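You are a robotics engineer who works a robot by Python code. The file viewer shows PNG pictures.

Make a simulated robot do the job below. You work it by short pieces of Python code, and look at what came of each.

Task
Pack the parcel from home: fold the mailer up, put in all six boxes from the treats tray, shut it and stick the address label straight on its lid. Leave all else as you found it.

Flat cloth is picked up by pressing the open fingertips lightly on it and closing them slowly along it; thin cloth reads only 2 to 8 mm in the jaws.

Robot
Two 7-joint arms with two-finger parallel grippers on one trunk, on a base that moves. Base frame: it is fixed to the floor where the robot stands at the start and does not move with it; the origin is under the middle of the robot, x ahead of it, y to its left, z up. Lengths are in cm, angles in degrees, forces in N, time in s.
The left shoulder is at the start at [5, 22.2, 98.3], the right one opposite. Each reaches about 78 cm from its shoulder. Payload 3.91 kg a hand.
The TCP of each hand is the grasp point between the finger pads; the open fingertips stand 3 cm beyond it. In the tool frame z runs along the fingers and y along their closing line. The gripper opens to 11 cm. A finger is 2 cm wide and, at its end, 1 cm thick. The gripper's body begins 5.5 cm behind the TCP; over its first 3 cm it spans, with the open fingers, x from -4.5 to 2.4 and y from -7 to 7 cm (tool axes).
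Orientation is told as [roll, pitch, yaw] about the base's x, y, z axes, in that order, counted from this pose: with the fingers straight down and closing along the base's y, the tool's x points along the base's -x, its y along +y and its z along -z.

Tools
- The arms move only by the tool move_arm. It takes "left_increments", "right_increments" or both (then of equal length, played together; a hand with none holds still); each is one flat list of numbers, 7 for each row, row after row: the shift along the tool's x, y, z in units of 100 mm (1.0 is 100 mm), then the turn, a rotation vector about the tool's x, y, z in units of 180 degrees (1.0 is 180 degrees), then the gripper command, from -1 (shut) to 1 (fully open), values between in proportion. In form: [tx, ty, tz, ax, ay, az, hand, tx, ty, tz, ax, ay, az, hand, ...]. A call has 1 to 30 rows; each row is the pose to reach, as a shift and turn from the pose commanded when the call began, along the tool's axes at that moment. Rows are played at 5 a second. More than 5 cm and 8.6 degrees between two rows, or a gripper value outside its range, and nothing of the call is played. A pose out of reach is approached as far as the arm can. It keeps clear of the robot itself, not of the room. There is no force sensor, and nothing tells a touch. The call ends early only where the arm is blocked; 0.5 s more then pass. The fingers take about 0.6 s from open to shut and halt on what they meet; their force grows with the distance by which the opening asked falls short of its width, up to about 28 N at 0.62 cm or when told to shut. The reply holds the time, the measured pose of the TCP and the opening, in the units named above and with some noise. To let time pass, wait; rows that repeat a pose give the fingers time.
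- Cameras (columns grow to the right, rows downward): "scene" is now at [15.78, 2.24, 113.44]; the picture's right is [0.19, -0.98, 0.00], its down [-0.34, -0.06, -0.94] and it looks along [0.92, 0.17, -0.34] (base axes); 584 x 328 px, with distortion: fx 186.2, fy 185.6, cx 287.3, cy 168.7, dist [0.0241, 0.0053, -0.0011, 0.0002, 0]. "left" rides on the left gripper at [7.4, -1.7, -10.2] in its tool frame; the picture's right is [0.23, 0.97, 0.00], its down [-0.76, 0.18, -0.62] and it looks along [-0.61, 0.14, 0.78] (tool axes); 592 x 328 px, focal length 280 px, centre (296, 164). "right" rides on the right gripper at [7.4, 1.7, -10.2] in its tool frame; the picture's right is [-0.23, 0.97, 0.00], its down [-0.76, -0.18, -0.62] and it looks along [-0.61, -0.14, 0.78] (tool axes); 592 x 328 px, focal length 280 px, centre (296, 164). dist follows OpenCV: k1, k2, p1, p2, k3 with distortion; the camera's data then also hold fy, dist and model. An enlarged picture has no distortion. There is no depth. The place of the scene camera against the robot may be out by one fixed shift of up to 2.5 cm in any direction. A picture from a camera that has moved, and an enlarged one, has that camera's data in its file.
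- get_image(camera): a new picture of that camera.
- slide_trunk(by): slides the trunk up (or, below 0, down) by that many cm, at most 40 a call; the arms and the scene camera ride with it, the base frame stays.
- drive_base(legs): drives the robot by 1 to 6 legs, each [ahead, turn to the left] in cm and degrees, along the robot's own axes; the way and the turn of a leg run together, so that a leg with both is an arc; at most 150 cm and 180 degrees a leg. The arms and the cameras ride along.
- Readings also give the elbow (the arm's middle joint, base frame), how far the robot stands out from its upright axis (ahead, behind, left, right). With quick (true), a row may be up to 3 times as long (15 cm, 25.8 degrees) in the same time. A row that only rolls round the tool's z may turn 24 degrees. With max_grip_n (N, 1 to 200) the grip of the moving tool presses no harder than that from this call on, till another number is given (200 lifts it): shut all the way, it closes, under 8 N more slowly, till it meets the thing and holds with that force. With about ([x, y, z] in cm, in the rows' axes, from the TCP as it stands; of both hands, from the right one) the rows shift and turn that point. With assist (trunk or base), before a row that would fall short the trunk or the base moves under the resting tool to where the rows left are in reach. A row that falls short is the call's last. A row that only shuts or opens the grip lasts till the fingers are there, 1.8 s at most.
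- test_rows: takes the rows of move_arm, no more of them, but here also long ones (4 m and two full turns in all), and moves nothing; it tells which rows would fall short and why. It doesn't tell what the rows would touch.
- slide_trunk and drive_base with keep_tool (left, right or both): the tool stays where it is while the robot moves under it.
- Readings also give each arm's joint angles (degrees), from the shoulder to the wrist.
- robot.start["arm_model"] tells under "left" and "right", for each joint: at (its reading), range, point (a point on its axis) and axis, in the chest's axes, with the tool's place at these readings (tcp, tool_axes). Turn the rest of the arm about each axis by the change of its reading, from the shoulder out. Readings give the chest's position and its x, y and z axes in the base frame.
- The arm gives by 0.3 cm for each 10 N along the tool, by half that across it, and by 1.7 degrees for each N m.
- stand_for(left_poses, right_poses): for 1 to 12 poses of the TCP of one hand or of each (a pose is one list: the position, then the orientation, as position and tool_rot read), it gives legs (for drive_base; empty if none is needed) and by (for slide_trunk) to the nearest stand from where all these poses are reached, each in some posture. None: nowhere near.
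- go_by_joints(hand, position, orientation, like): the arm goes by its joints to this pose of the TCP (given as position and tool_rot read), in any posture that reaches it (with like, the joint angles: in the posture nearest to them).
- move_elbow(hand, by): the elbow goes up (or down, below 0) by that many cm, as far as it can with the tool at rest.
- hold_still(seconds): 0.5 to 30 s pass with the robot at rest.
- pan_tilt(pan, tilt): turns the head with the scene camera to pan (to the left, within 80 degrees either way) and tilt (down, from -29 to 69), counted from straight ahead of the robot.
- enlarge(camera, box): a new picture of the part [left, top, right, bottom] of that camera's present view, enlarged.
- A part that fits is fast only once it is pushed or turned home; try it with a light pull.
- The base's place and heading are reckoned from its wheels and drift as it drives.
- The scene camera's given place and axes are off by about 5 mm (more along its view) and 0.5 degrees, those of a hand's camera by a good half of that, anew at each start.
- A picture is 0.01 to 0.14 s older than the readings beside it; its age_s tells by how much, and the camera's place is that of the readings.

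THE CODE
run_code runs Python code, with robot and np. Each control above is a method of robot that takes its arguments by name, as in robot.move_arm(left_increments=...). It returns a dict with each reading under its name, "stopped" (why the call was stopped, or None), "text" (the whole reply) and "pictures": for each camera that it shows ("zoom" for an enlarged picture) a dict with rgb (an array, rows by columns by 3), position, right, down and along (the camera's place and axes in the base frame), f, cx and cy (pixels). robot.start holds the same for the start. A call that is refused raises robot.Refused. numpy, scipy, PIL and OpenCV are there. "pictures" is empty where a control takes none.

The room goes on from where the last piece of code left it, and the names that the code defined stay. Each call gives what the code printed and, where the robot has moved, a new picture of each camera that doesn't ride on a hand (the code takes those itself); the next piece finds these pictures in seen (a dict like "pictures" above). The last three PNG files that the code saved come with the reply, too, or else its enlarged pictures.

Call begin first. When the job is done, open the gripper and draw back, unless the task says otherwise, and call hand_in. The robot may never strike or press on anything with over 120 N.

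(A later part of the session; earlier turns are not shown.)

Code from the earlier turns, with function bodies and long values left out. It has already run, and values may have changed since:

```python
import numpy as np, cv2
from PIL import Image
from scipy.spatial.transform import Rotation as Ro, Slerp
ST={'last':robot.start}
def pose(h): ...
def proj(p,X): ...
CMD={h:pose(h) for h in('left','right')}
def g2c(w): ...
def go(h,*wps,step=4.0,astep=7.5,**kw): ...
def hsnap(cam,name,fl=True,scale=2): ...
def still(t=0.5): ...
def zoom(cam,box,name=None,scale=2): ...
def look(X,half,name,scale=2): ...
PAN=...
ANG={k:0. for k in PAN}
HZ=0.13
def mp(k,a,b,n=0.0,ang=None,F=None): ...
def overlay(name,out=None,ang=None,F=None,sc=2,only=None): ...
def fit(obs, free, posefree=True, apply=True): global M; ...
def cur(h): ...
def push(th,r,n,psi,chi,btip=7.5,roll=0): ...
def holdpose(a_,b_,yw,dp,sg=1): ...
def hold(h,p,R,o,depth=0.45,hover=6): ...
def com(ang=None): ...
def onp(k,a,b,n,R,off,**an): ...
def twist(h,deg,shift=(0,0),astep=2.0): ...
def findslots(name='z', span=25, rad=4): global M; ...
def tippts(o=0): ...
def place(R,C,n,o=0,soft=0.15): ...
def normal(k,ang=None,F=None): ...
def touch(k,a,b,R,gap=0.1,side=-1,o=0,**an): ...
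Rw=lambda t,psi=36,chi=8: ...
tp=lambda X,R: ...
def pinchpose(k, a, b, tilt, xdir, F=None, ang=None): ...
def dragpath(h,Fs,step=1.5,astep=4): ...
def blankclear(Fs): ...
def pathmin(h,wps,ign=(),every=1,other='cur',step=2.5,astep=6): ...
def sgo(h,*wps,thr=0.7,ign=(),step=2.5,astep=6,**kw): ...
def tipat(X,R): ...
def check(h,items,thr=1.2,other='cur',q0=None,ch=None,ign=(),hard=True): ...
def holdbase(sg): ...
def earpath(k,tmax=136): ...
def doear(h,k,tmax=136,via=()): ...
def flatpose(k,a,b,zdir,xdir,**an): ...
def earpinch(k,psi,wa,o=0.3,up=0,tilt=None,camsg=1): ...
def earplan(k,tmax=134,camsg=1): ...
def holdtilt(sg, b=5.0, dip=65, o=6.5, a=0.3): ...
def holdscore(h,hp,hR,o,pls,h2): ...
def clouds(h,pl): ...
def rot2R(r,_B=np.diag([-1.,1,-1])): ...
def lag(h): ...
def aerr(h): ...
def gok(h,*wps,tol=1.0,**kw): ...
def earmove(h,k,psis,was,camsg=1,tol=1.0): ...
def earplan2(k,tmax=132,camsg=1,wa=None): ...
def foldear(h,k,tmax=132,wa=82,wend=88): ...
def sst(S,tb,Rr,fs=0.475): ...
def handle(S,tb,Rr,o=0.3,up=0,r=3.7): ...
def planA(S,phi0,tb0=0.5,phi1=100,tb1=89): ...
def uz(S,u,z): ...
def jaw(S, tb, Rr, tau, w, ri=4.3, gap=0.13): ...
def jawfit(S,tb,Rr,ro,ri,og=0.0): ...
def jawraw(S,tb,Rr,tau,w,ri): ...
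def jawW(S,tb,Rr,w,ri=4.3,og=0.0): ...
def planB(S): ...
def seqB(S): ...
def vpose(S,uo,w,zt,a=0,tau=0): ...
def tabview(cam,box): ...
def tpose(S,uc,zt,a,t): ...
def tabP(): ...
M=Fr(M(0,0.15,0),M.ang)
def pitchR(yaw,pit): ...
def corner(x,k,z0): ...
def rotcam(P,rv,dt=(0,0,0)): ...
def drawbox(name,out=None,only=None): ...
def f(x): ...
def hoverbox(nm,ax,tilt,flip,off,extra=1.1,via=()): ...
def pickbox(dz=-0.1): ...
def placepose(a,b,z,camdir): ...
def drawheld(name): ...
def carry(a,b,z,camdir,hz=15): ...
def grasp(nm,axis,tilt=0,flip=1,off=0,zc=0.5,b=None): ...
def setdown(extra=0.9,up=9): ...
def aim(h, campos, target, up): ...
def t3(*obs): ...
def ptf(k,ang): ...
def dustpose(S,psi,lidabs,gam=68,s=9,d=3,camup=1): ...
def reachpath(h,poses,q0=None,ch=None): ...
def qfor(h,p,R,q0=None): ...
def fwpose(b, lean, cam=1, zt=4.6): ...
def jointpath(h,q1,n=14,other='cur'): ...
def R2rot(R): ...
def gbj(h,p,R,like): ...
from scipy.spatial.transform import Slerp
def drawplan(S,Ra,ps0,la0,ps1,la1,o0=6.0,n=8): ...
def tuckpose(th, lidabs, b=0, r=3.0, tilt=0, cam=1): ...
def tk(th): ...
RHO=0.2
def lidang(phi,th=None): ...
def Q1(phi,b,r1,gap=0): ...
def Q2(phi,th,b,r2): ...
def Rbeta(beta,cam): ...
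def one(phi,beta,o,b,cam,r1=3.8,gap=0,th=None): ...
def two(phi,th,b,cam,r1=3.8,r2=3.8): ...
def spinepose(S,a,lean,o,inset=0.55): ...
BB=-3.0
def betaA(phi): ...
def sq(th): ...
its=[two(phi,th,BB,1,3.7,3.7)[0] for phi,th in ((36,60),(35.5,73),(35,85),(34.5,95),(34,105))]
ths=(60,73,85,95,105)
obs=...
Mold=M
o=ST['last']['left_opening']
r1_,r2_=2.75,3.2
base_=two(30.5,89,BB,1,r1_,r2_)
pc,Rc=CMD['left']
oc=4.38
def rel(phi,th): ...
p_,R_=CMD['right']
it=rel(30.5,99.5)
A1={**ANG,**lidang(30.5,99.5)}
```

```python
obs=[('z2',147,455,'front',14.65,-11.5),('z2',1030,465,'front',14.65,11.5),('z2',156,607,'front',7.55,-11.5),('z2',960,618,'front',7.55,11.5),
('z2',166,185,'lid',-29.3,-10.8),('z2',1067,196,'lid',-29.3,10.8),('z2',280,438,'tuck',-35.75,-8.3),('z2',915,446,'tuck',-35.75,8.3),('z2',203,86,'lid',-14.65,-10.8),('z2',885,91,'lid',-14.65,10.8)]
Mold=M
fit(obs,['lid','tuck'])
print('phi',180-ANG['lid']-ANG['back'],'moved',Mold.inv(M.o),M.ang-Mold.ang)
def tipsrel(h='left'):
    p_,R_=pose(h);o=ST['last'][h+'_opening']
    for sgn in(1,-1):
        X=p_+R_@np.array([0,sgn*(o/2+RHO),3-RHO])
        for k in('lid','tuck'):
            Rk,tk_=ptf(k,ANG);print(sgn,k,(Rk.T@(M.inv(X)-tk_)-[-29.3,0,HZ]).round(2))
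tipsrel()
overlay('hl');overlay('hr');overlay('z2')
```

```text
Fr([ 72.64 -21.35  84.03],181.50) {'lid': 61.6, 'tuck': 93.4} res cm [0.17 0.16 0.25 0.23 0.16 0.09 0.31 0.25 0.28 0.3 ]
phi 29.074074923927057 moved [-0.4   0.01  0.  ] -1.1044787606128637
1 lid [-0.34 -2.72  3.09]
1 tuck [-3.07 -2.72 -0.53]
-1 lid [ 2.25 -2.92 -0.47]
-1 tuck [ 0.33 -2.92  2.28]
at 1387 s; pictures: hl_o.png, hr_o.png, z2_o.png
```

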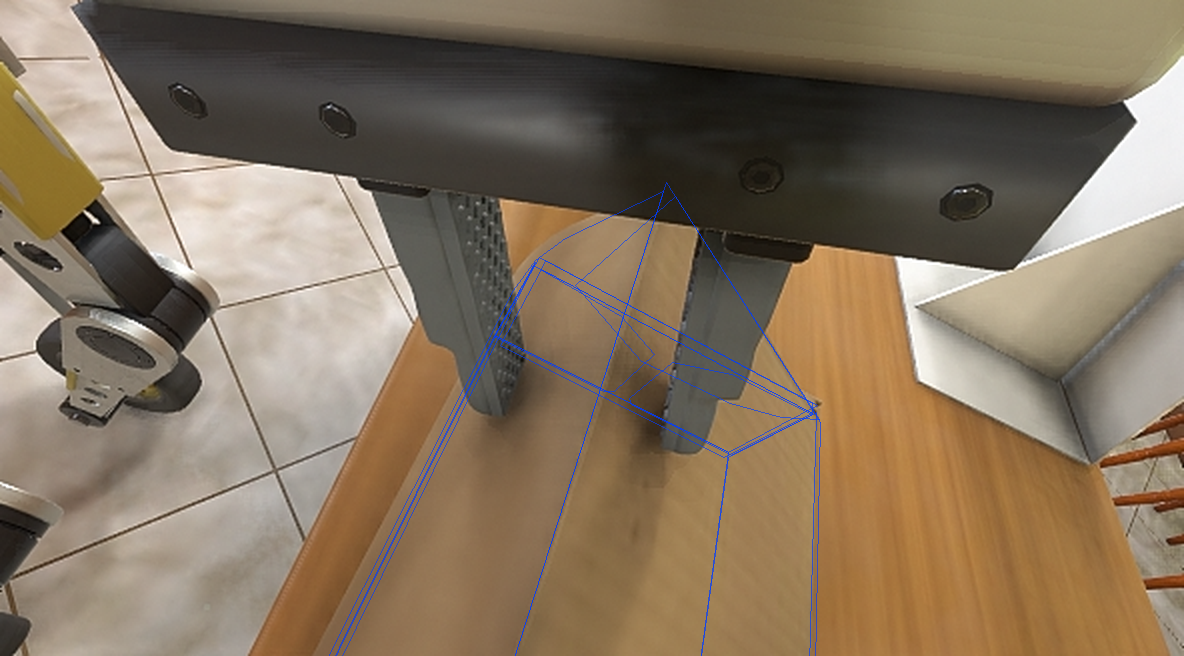

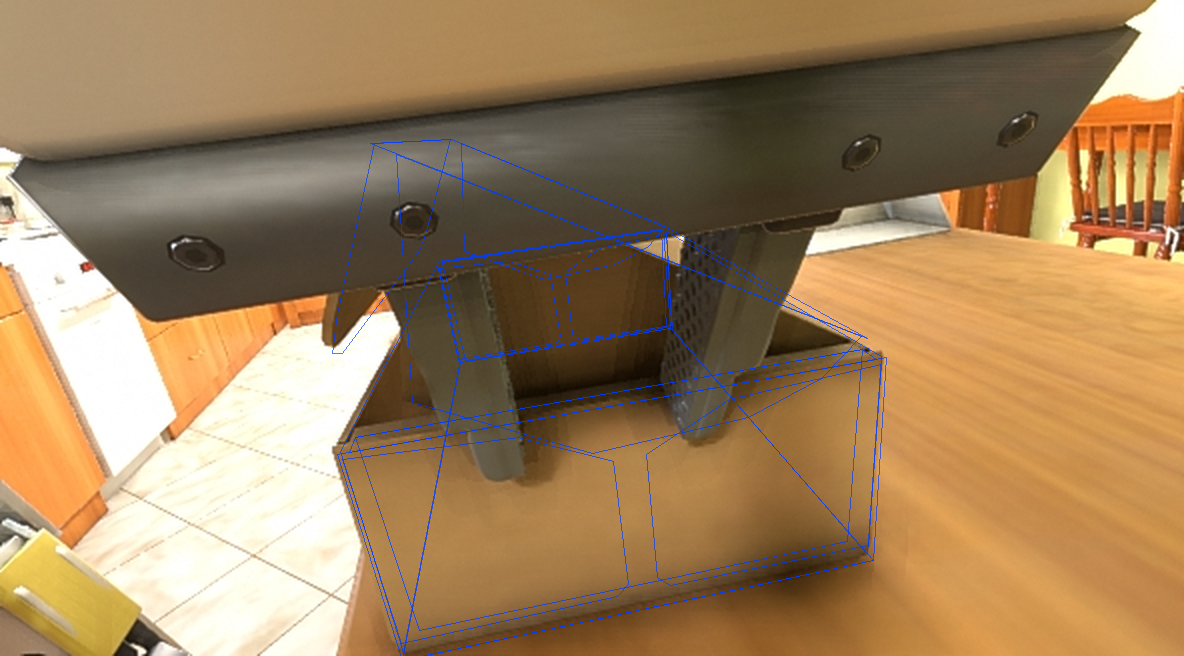

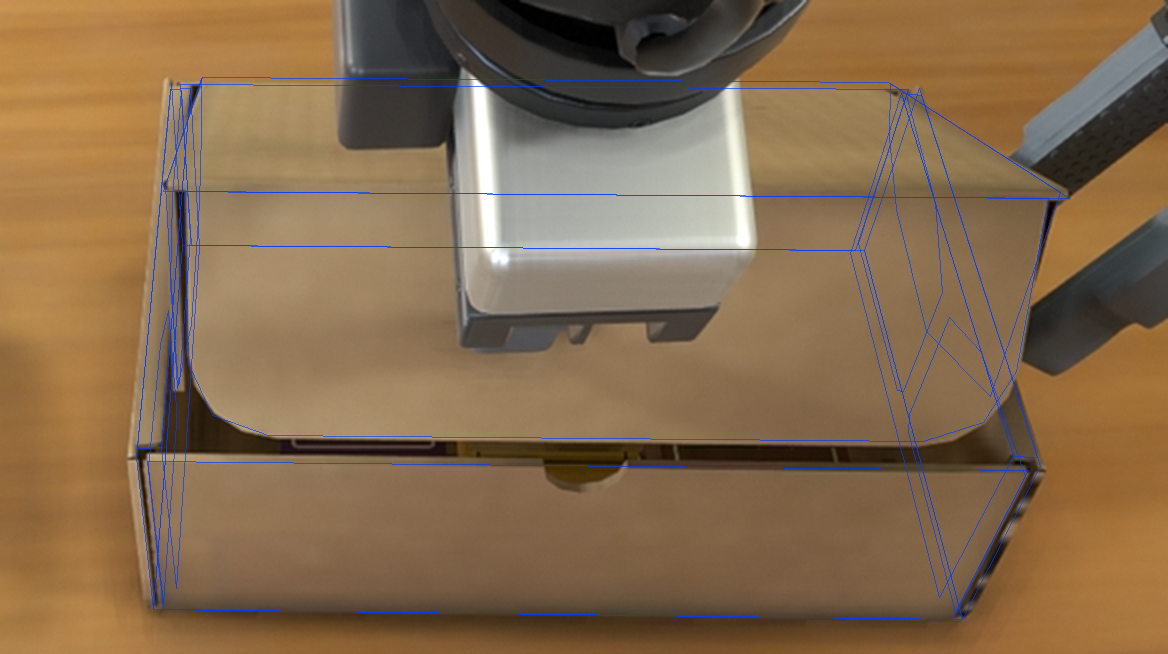

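```python
p_,R_=CMD['right']
go('right',(p_-[0,0,0.25],R_,None,2),(p_-[0,0,0.5],R_,None,2),quiet=True);still(0.5)
print('right lag',M.R.T@lag('right'),M.inv(pose('right')[0]),aerr('right'))
r1_,r2_=2.4,3.05
base_=two(29.5,91,BB,1,r1_,r2_);print(base_[1],base_[0][2],M.R.T@(base_[0][0]-CMD['left'][0]))
pc,Rc=CMD['left'];oc=4.02
it=rel(32.5,91);gok('left',(it[0],it[1],None,3))
it=rel(32.5,102);print(it[2])
gok('left',(it[0],it[1],g2c(it[2]),3))
still(0.5)
A1={**ANG,**lidang(32.5,102)}
print('right lag',M.R.T@lag('right'),'open',ST['last']['left_opening'],it[2])
hsnap('right','hr');overlay('hr',ang=A1)
hsnap('left','hl');overlay('hl',ang=A1)
look(M(5,0,10),15,'z2');overlay('z2',ang=A1)
import os
for n in ('hr_o.png','hl_o.png','z2_o.png'): Image.open(n).save(n)
```

```text
right lag [-0.01  0.01  0.88] [ 0.88 13.91  9.33] 1.4012324691466693
67.83308186510214 3.9156749255890264 [ 0.08 -0.27  0.1 ]
   left M [ 5.72 -2.81 16.28] lag [ 0.32 -0.08  0.06] aerr 0.2 o 4.05
3.6792656944111743
   left M [ 5.88 -2.72 16.17] lag [0.43 0.01 0.23] aerr 0.6 o 3.68
right lag [-0.01  0.01  0.88] open 3.68 3.6792656944111743
at 1391 s; pictures: scene, hr_o.png, hl_o.png, z2_o.png
```

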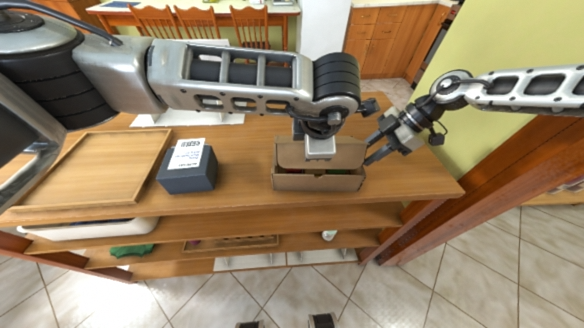

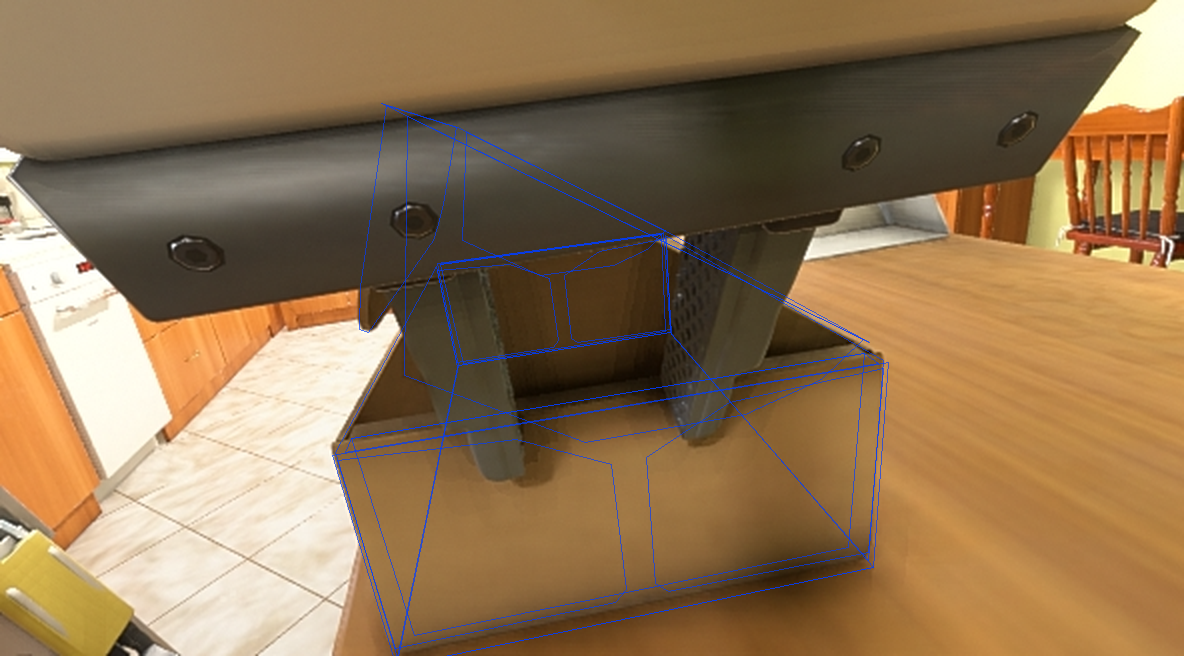

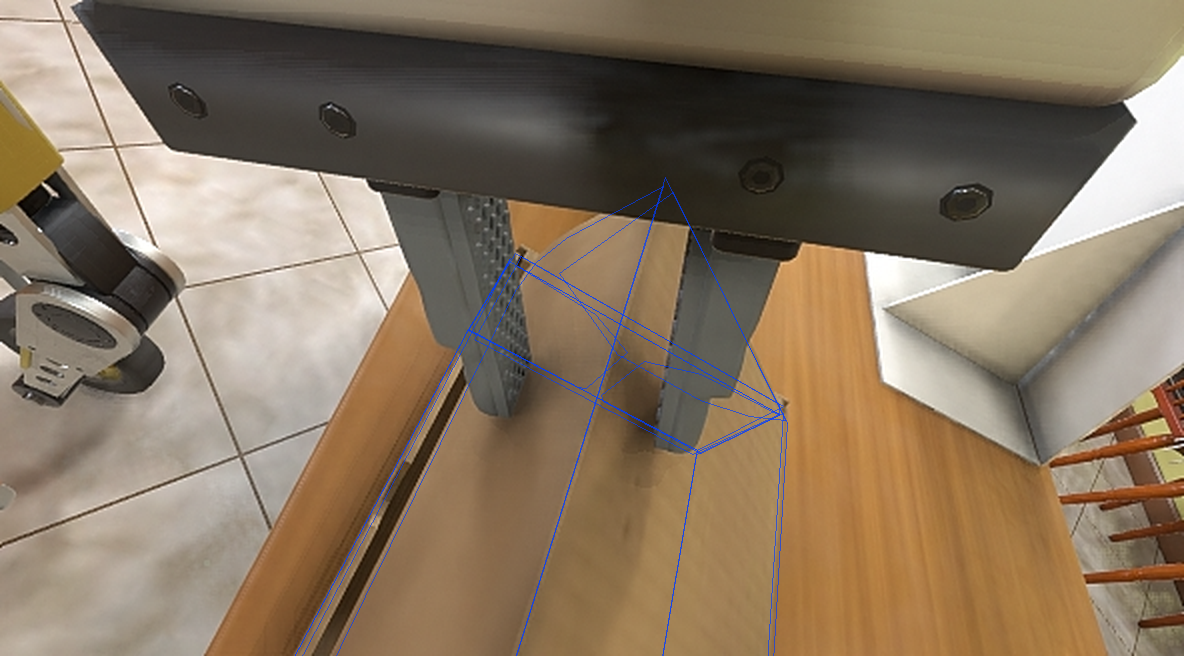

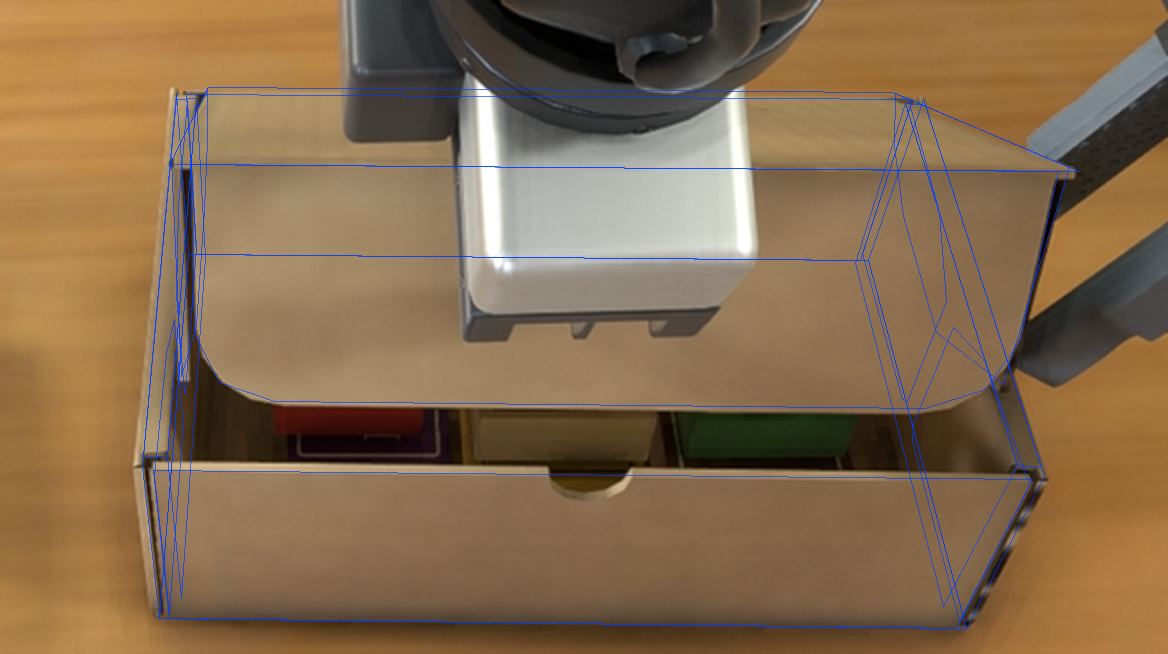

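```python
o_hold=3.68
gok('left',*[rel(ph_,102)[:2]+(None,2) for ph_ in (30.5,28.5,26.5)])
still(0.5)
A1={**ANG,**lidang(26.5,102)}
print('right lag',M.R.T@lag('right'),'open',ST['last']['left_opening'],M.inv(mp('tuck',-35.75,0,-0.13,A1)))
def hz(cam,X,half,name,flip=True):
    P=robot.get_image(camera=cam)['pictures'][cam];u=proj(P,X)[0]
    zoom(cam,[max(0,u[0]-half),max(0,u[1]-half*0.555),min(592,u[0]+half),min(328,u[1]+half*0.555)],name)
hz('left',M(7.4,0,7.4),100,'zl');overlay('zl',ang=A1)
hz('right',M(7.0,10,7.8),60,'zr');overlay('zr',ang=A1)
for n in ('zl.png','zr.png','zr_o.png'): Image.open(n).save(n)
```

```text
left M [ 6.45 -2.81 14.74] lag [ 0.18 -0.08  0.22] aerr 0.4 o 3.68
right lag [-0.02  0.01  0.88] open 3.68 [7.22 0.   7.85]
at 1393 s; pictures: scene, zl.png, zr.png, zr_o.png
```

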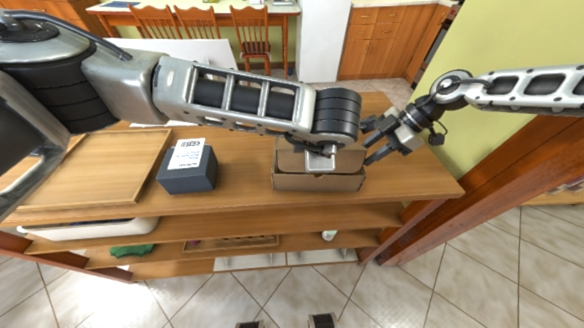

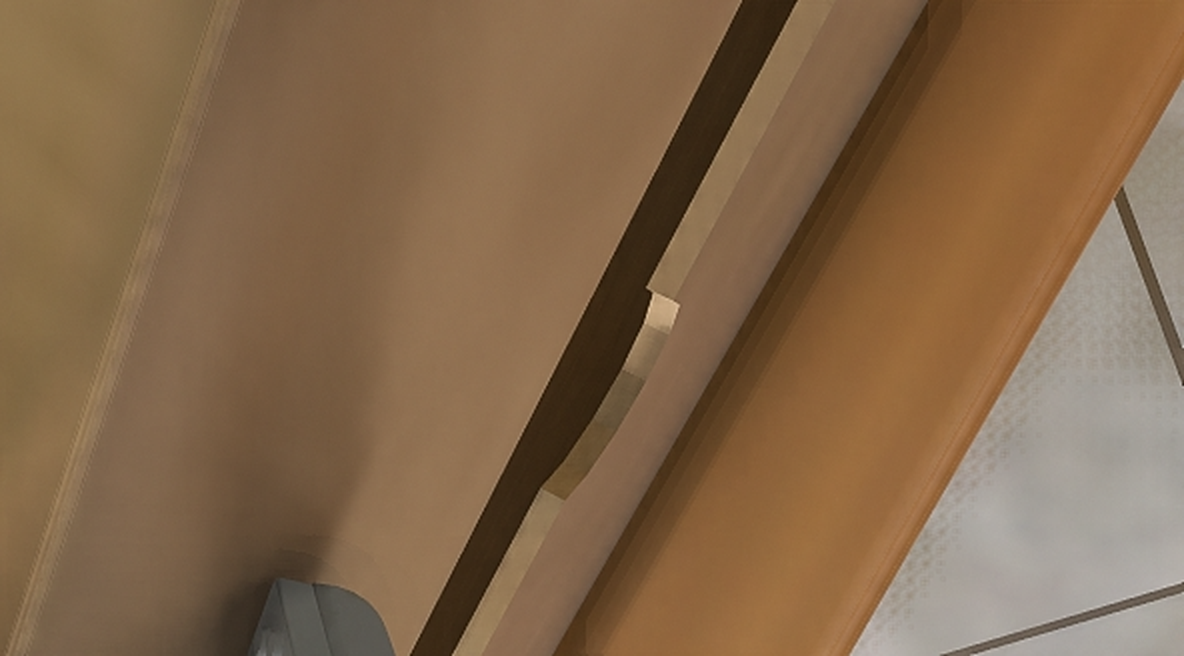

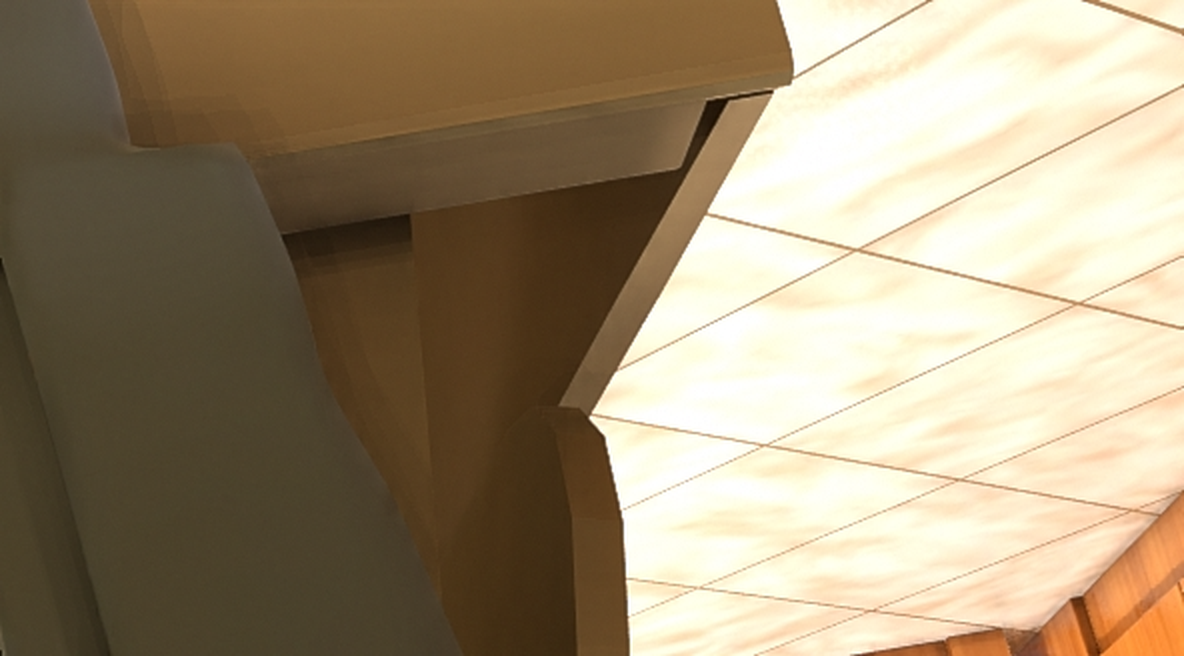

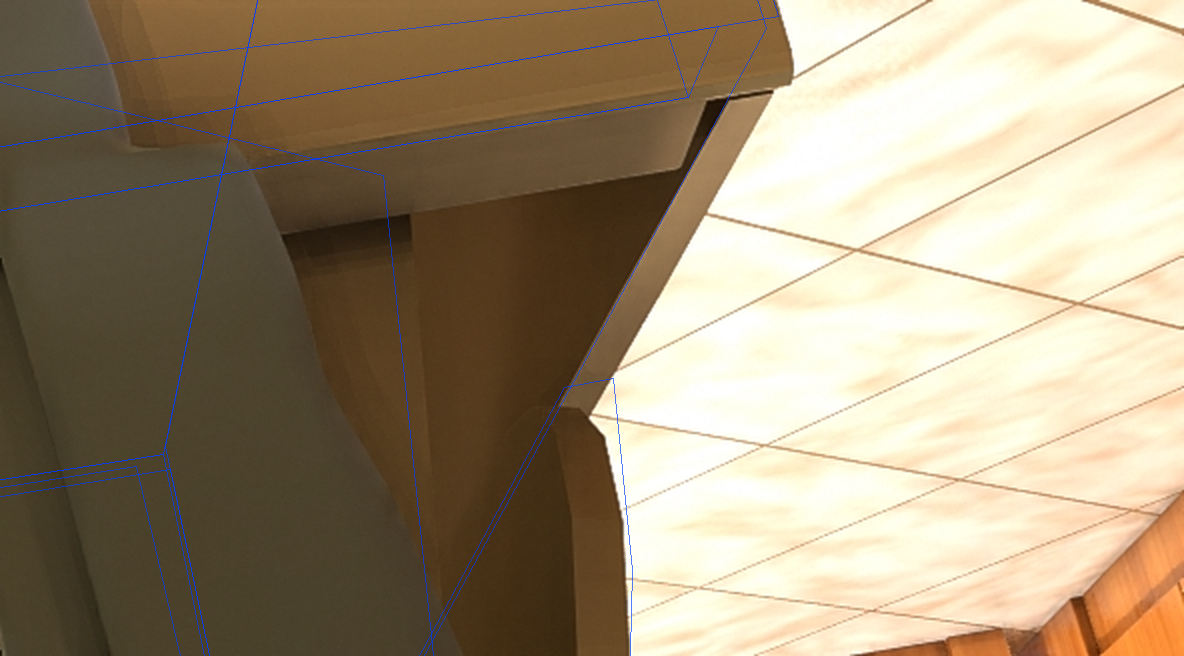

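```python
gok('left',*[rel(ph_,102.5)[:2]+(None,2) for ph_ in (25,23.5,22)])
still(0.5)
A1={**ANG,**lidang(22,102)}
print('right lag',M.R.T@lag('right'),'open',ST['last']['left_opening'],M.inv(mp('tuck',-35.75,0,-0.13,A1)))
hz('left',M(7.4,0,7.4),100,'zl')
hz('right',M(7.0,10,7.8),60,'zr')
look(M(5,0,8),15,'z2')
```

```text
left M [ 7.07 -2.65 13.35] lag [ 0.29  0.08 -0.04] aerr 0.7 o 3.68
right lag [-0.02  0.01  0.88] open 3.68 [ 7.2  -0.    6.69]
at 1395 s; pictures: scene, zl.png, zr.png, z2.png
```

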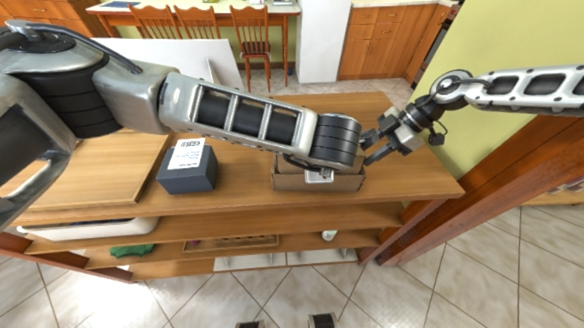

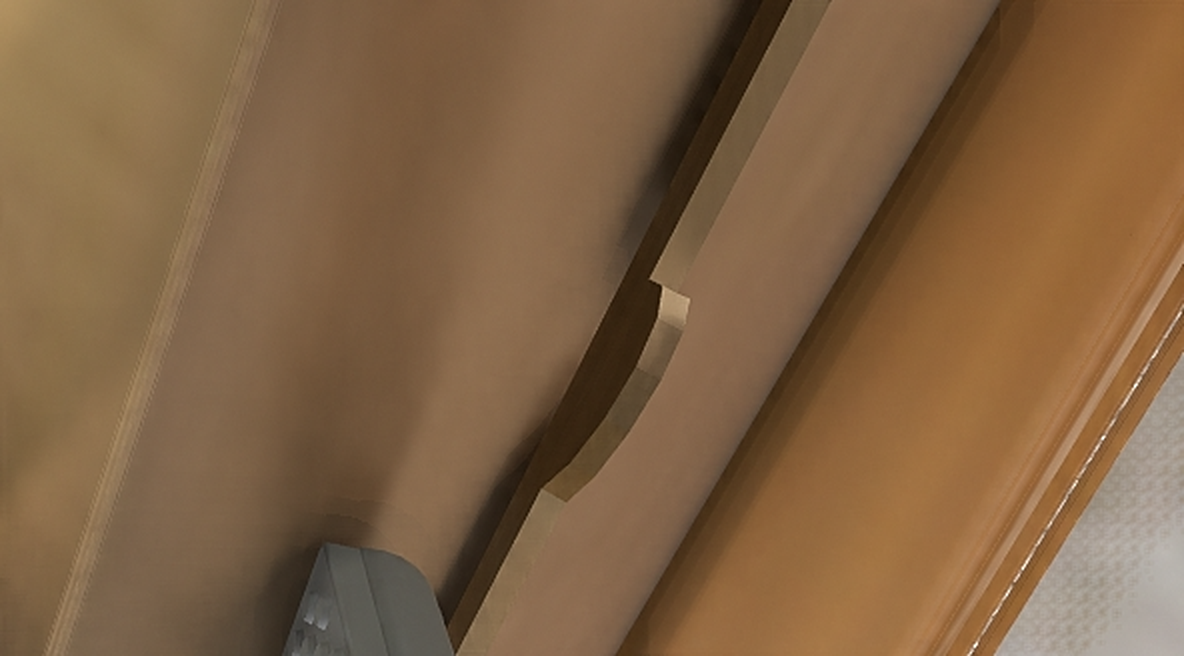

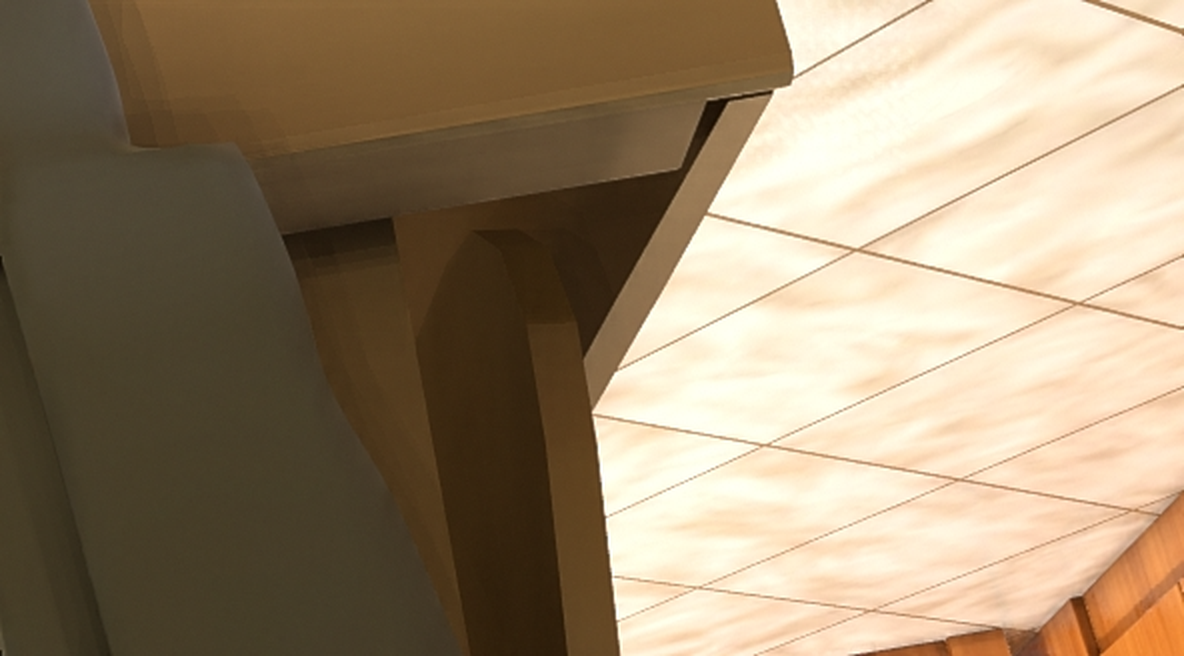

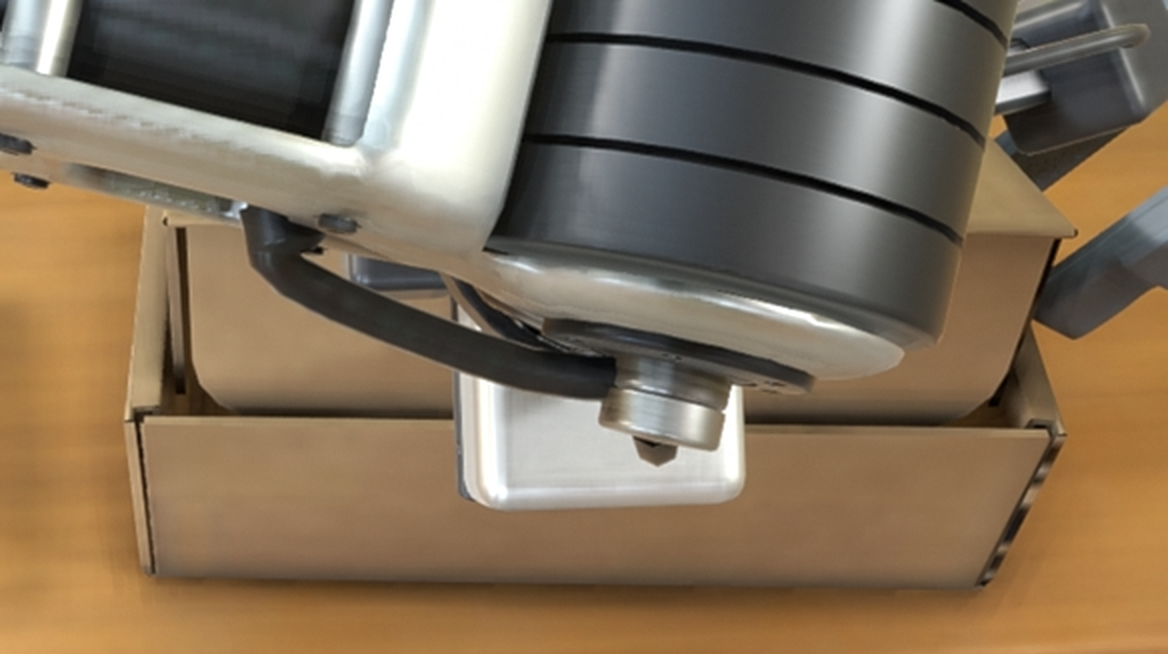

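```python
gok('left',*[rel(ph_,102.5)[:2]+(None,2) for ph_ in (20.3,18.6,17)])
# finger 1 stays put while the jaws open
def f1pose(Q,R,o): return Q+R[:,1]*(o/2+RHO)-R[:,2]*(3-RHO)
p_,R_=CMD['left'];Qc=p_-R_[:,1]*(3.68/2+RHO)+R_[:,2]*(3-RHO)
print('Q1 cmd',M.inv(Qc),'model',M.inv(Q1(17,BB,2.4)))
off=Qc-Q1(17,BB,2.4)
gok('left',*[(f1pose(Qc,R_,o),R_,g2c(o),2) for o in (4.1,4.6,5.4,6.5)])
print('right lag',M.R.T@lag('right'))
sl=Slerp([0,1],Ro.from_matrix([R_,Rbeta(72,1)]))
phs=np.linspace(17,6,6)[1:]
w=[(f1pose(Q1(ph_,BB,2.4)+off,sl((i+1)/5).as_matrix(),6.5),sl((i+1)/5).as_matrix(),None,2) for i,ph_ in enumerate(phs)]
check('left',[(x[0],x[1],6.5,lidang(ph_,90+ph_*0.6)) for x,ph_ in zip(w,phs)],thr=1.5,ign=('fing-lid',))
gok('left',*w)
still(0.5)
ANG.update(lidang(6,94))
hsnap('left','hl');overlay('hl')
hsnap('right','hr')
look(M(2,0,7),16,'z2');overlay('z2')
for n in ('hl_o.png','hr.png','z2.png'): Image.open(n).save(n)
```

```text
left M [ 7.54 -2.67 12.23] lag [0.3  0.06 0.13] aerr 0.5 o 3.67
Q1 cmd [ 3.84 -2.88 11.5 ] model [ 3.99 -3.   11.43]
   left M [ 8.38 -2.71 11.16] lag [ 0.12 -0.05  0.03] aerr 0.4 o 6.49
right lag [-0.03  0.02  0.88]
0  [  89    0 -104  104 -133   86   18] {'fing-front': 1.3}
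1  [  89    1 -102  103 -127   84   13] {}
2  [  88    2 -100  100 -122   83    9] {}
3  [  88    2  -98   98 -117   83    4] {}
4  [  87    2  -96   94 -112   83   -1] {}
   left M [ 8.59 -2.87 10.81] lag [0.07 0.02 0.01] aerr 0.6 o 6.5
at 1402 s; pictures: scene, hl_o.png, hr.png, z2.png
```

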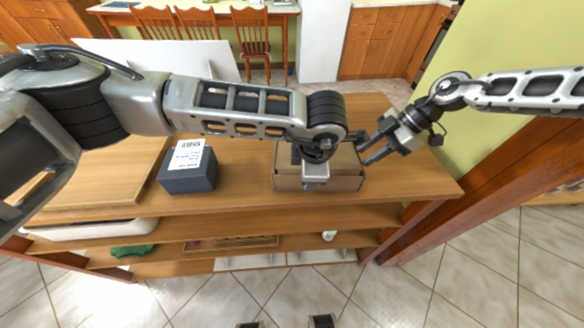

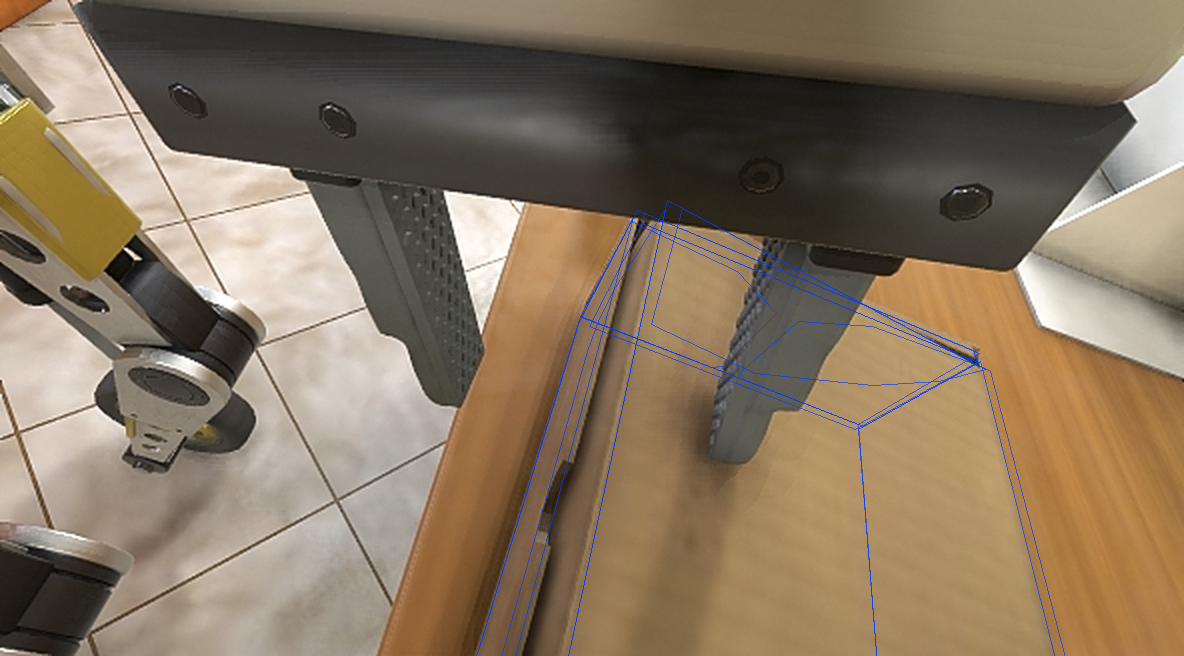

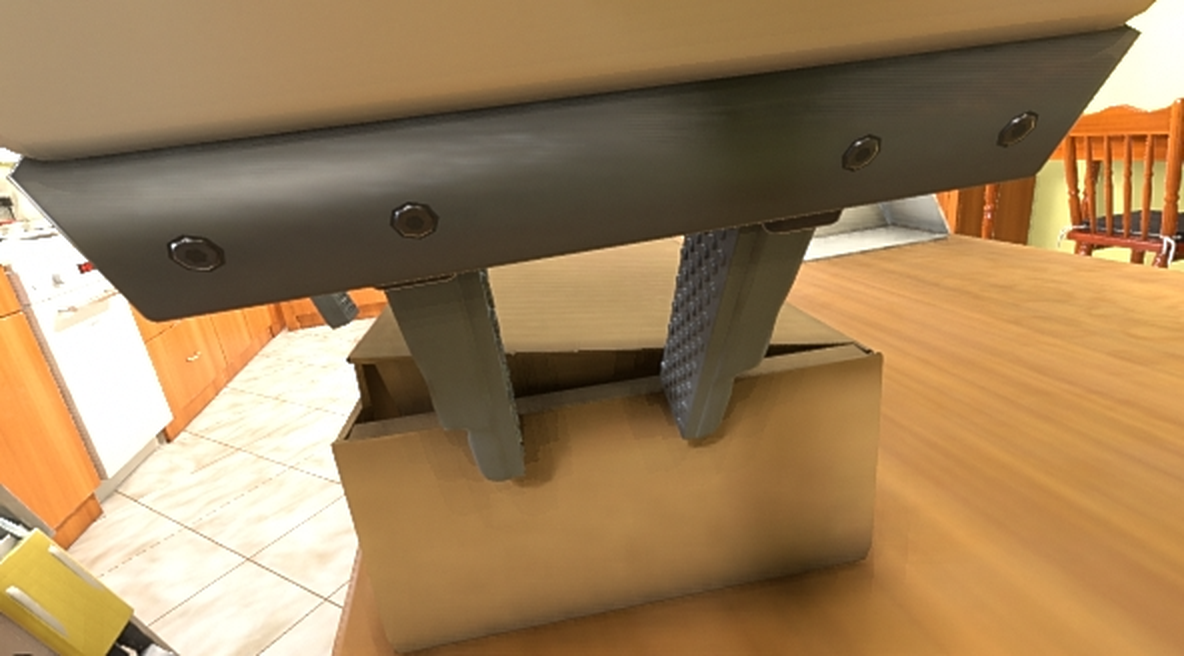

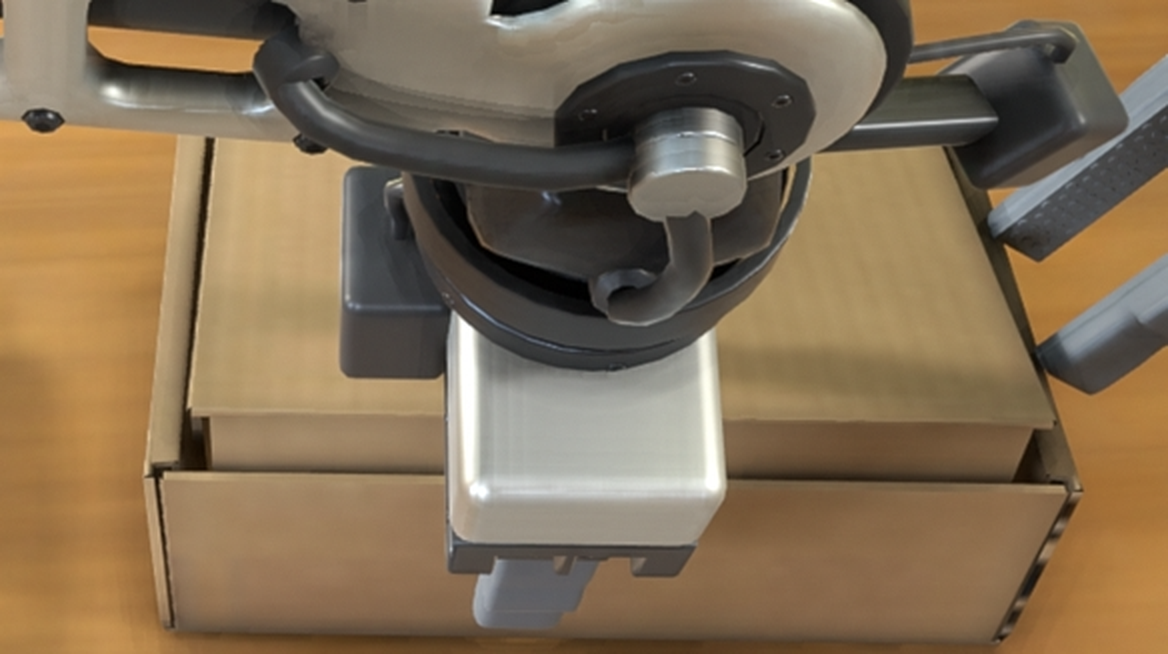

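```python
p_,R_=CMD['right']
go('right',(p_+[0,0,0.9],R_,None,3),(p_+[0,0,2.5]+M.R@np.array([0,1.5,0]),R_,None,2),(p_+[0,0,3.0]+M.R@np.array([3,4,0]),R_,None,2),quiet=True)
R_=CMD['left'][1]
for ph_ in (4,2,0.5,-0.7):
    go('left',(f1pose(Q1(ph_,BB,2.4)+off,R_,6.5),R_,None,3),quiet=True);still(0.5)
    p_,Rm_=pose('left');Qm=p_-Rm_[:,1]*(6.5/2+RHO)+Rm_[:,2]*(3-RHO)
    print(ph_,'lag',(M.R.T@lag('left')).round(2),'aerr',round(aerr('left'),1),'tip low',(M.inv(Qm)-[0,0,RHO]).round(2))
ANG.update(lidang(0,90))
hsnap('left','hl')
hsnap('right','hr')
look(M(2,0,7),16,'z2')
```

```text
4 lag [ 0.07 -0.08 -0.11] aerr 0.6 tip low [ 4.48 -2.95  8.5 ]
2 lag [ 0.    0.04 -0.01] aerr 0.6 tip low [ 4.44 -2.83  8.17]
0.5 lag [-0.04  0.08  0.02] aerr 0.6 tip low [ 4.41 -2.79  7.88]
-0.7 lag [-0.02 -0.07 -0.09] aerr 0.6 tip low [ 4.44 -2.94  7.52]
at 1410 s; pictures: scene, hl.png, hr.png, z2.png
```

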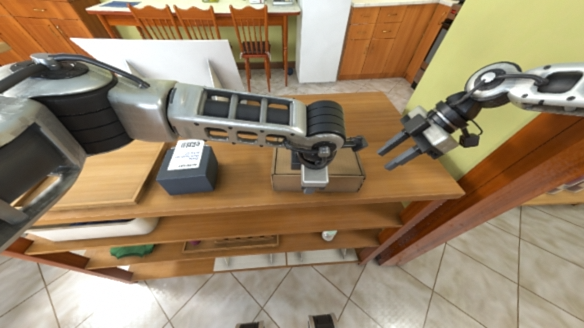

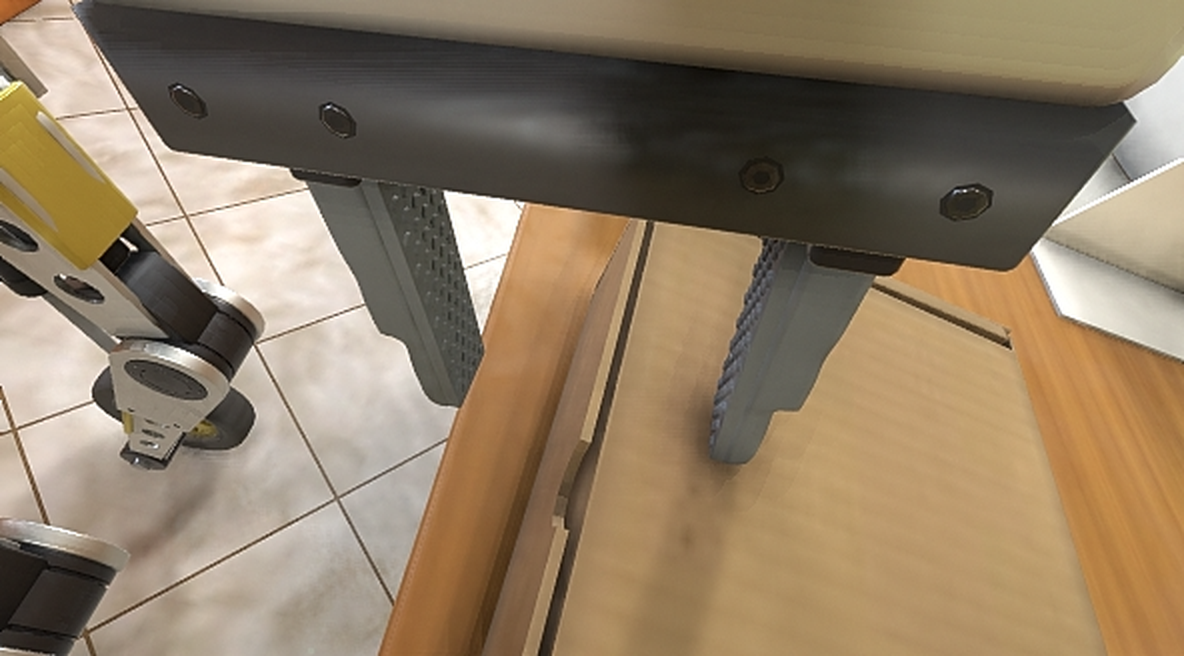

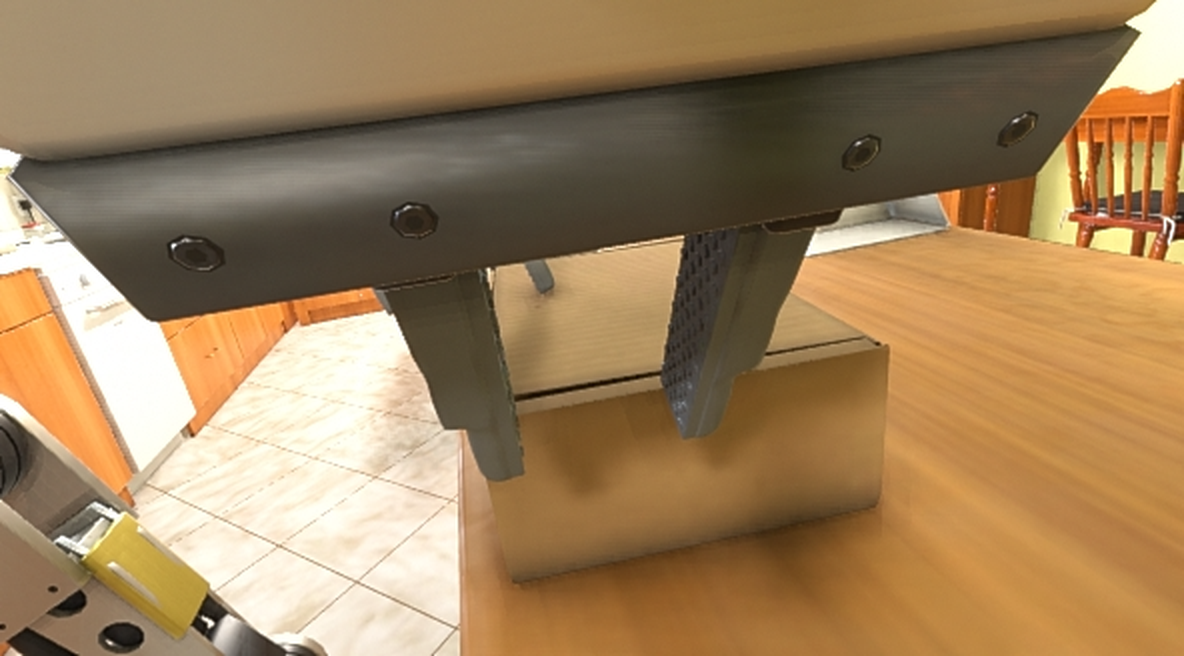

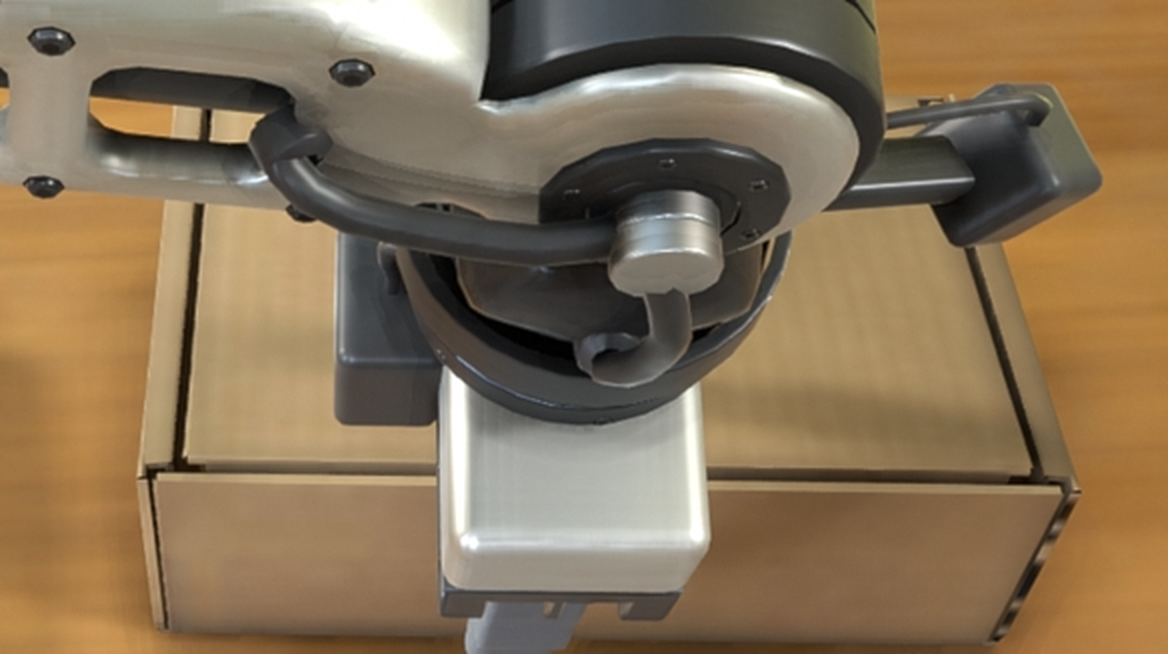

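```python
for ph_ in (-1.8,-2.9,-4.0):
    go('left',(f1pose(Q1(ph_,BB,2.4)+off,R_,6.5),R_,None,3),quiet=True);still(0.5)
    p_,Rm_=pose('left');Qm=p_-Rm_[:,1]*(6.5/2+RHO)+Rm_[:,2]*(3-RHO)
    lg=M.R.T@lag('left')
    print(ph_,'lag',lg.round(2),'aerr',round(aerr('left'),1),'tip low',(M.inv(Qm)-[0,0,RHO]).round(2))
    if lg[2]>0.15: break
hsnap('left','hl')
hsnap('right','hr')
look(M(2,0,7),16,'z2')
```

```text
-1.8 lag [ 0.04  0.02 -0.02] aerr 0.7 tip low [ 4.5  -2.84  7.36]
-2.9 lag [-0.08 -0.02  0.03] aerr 0.6 tip low [ 4.38 -2.89  7.18]
-4.0 lag [0.1  0.19 0.09] aerr 0.7 tip low [ 4.55 -2.68  7.  ]
at 1414 s; pictures: scene, hl.png, hr.png, z2.png
```

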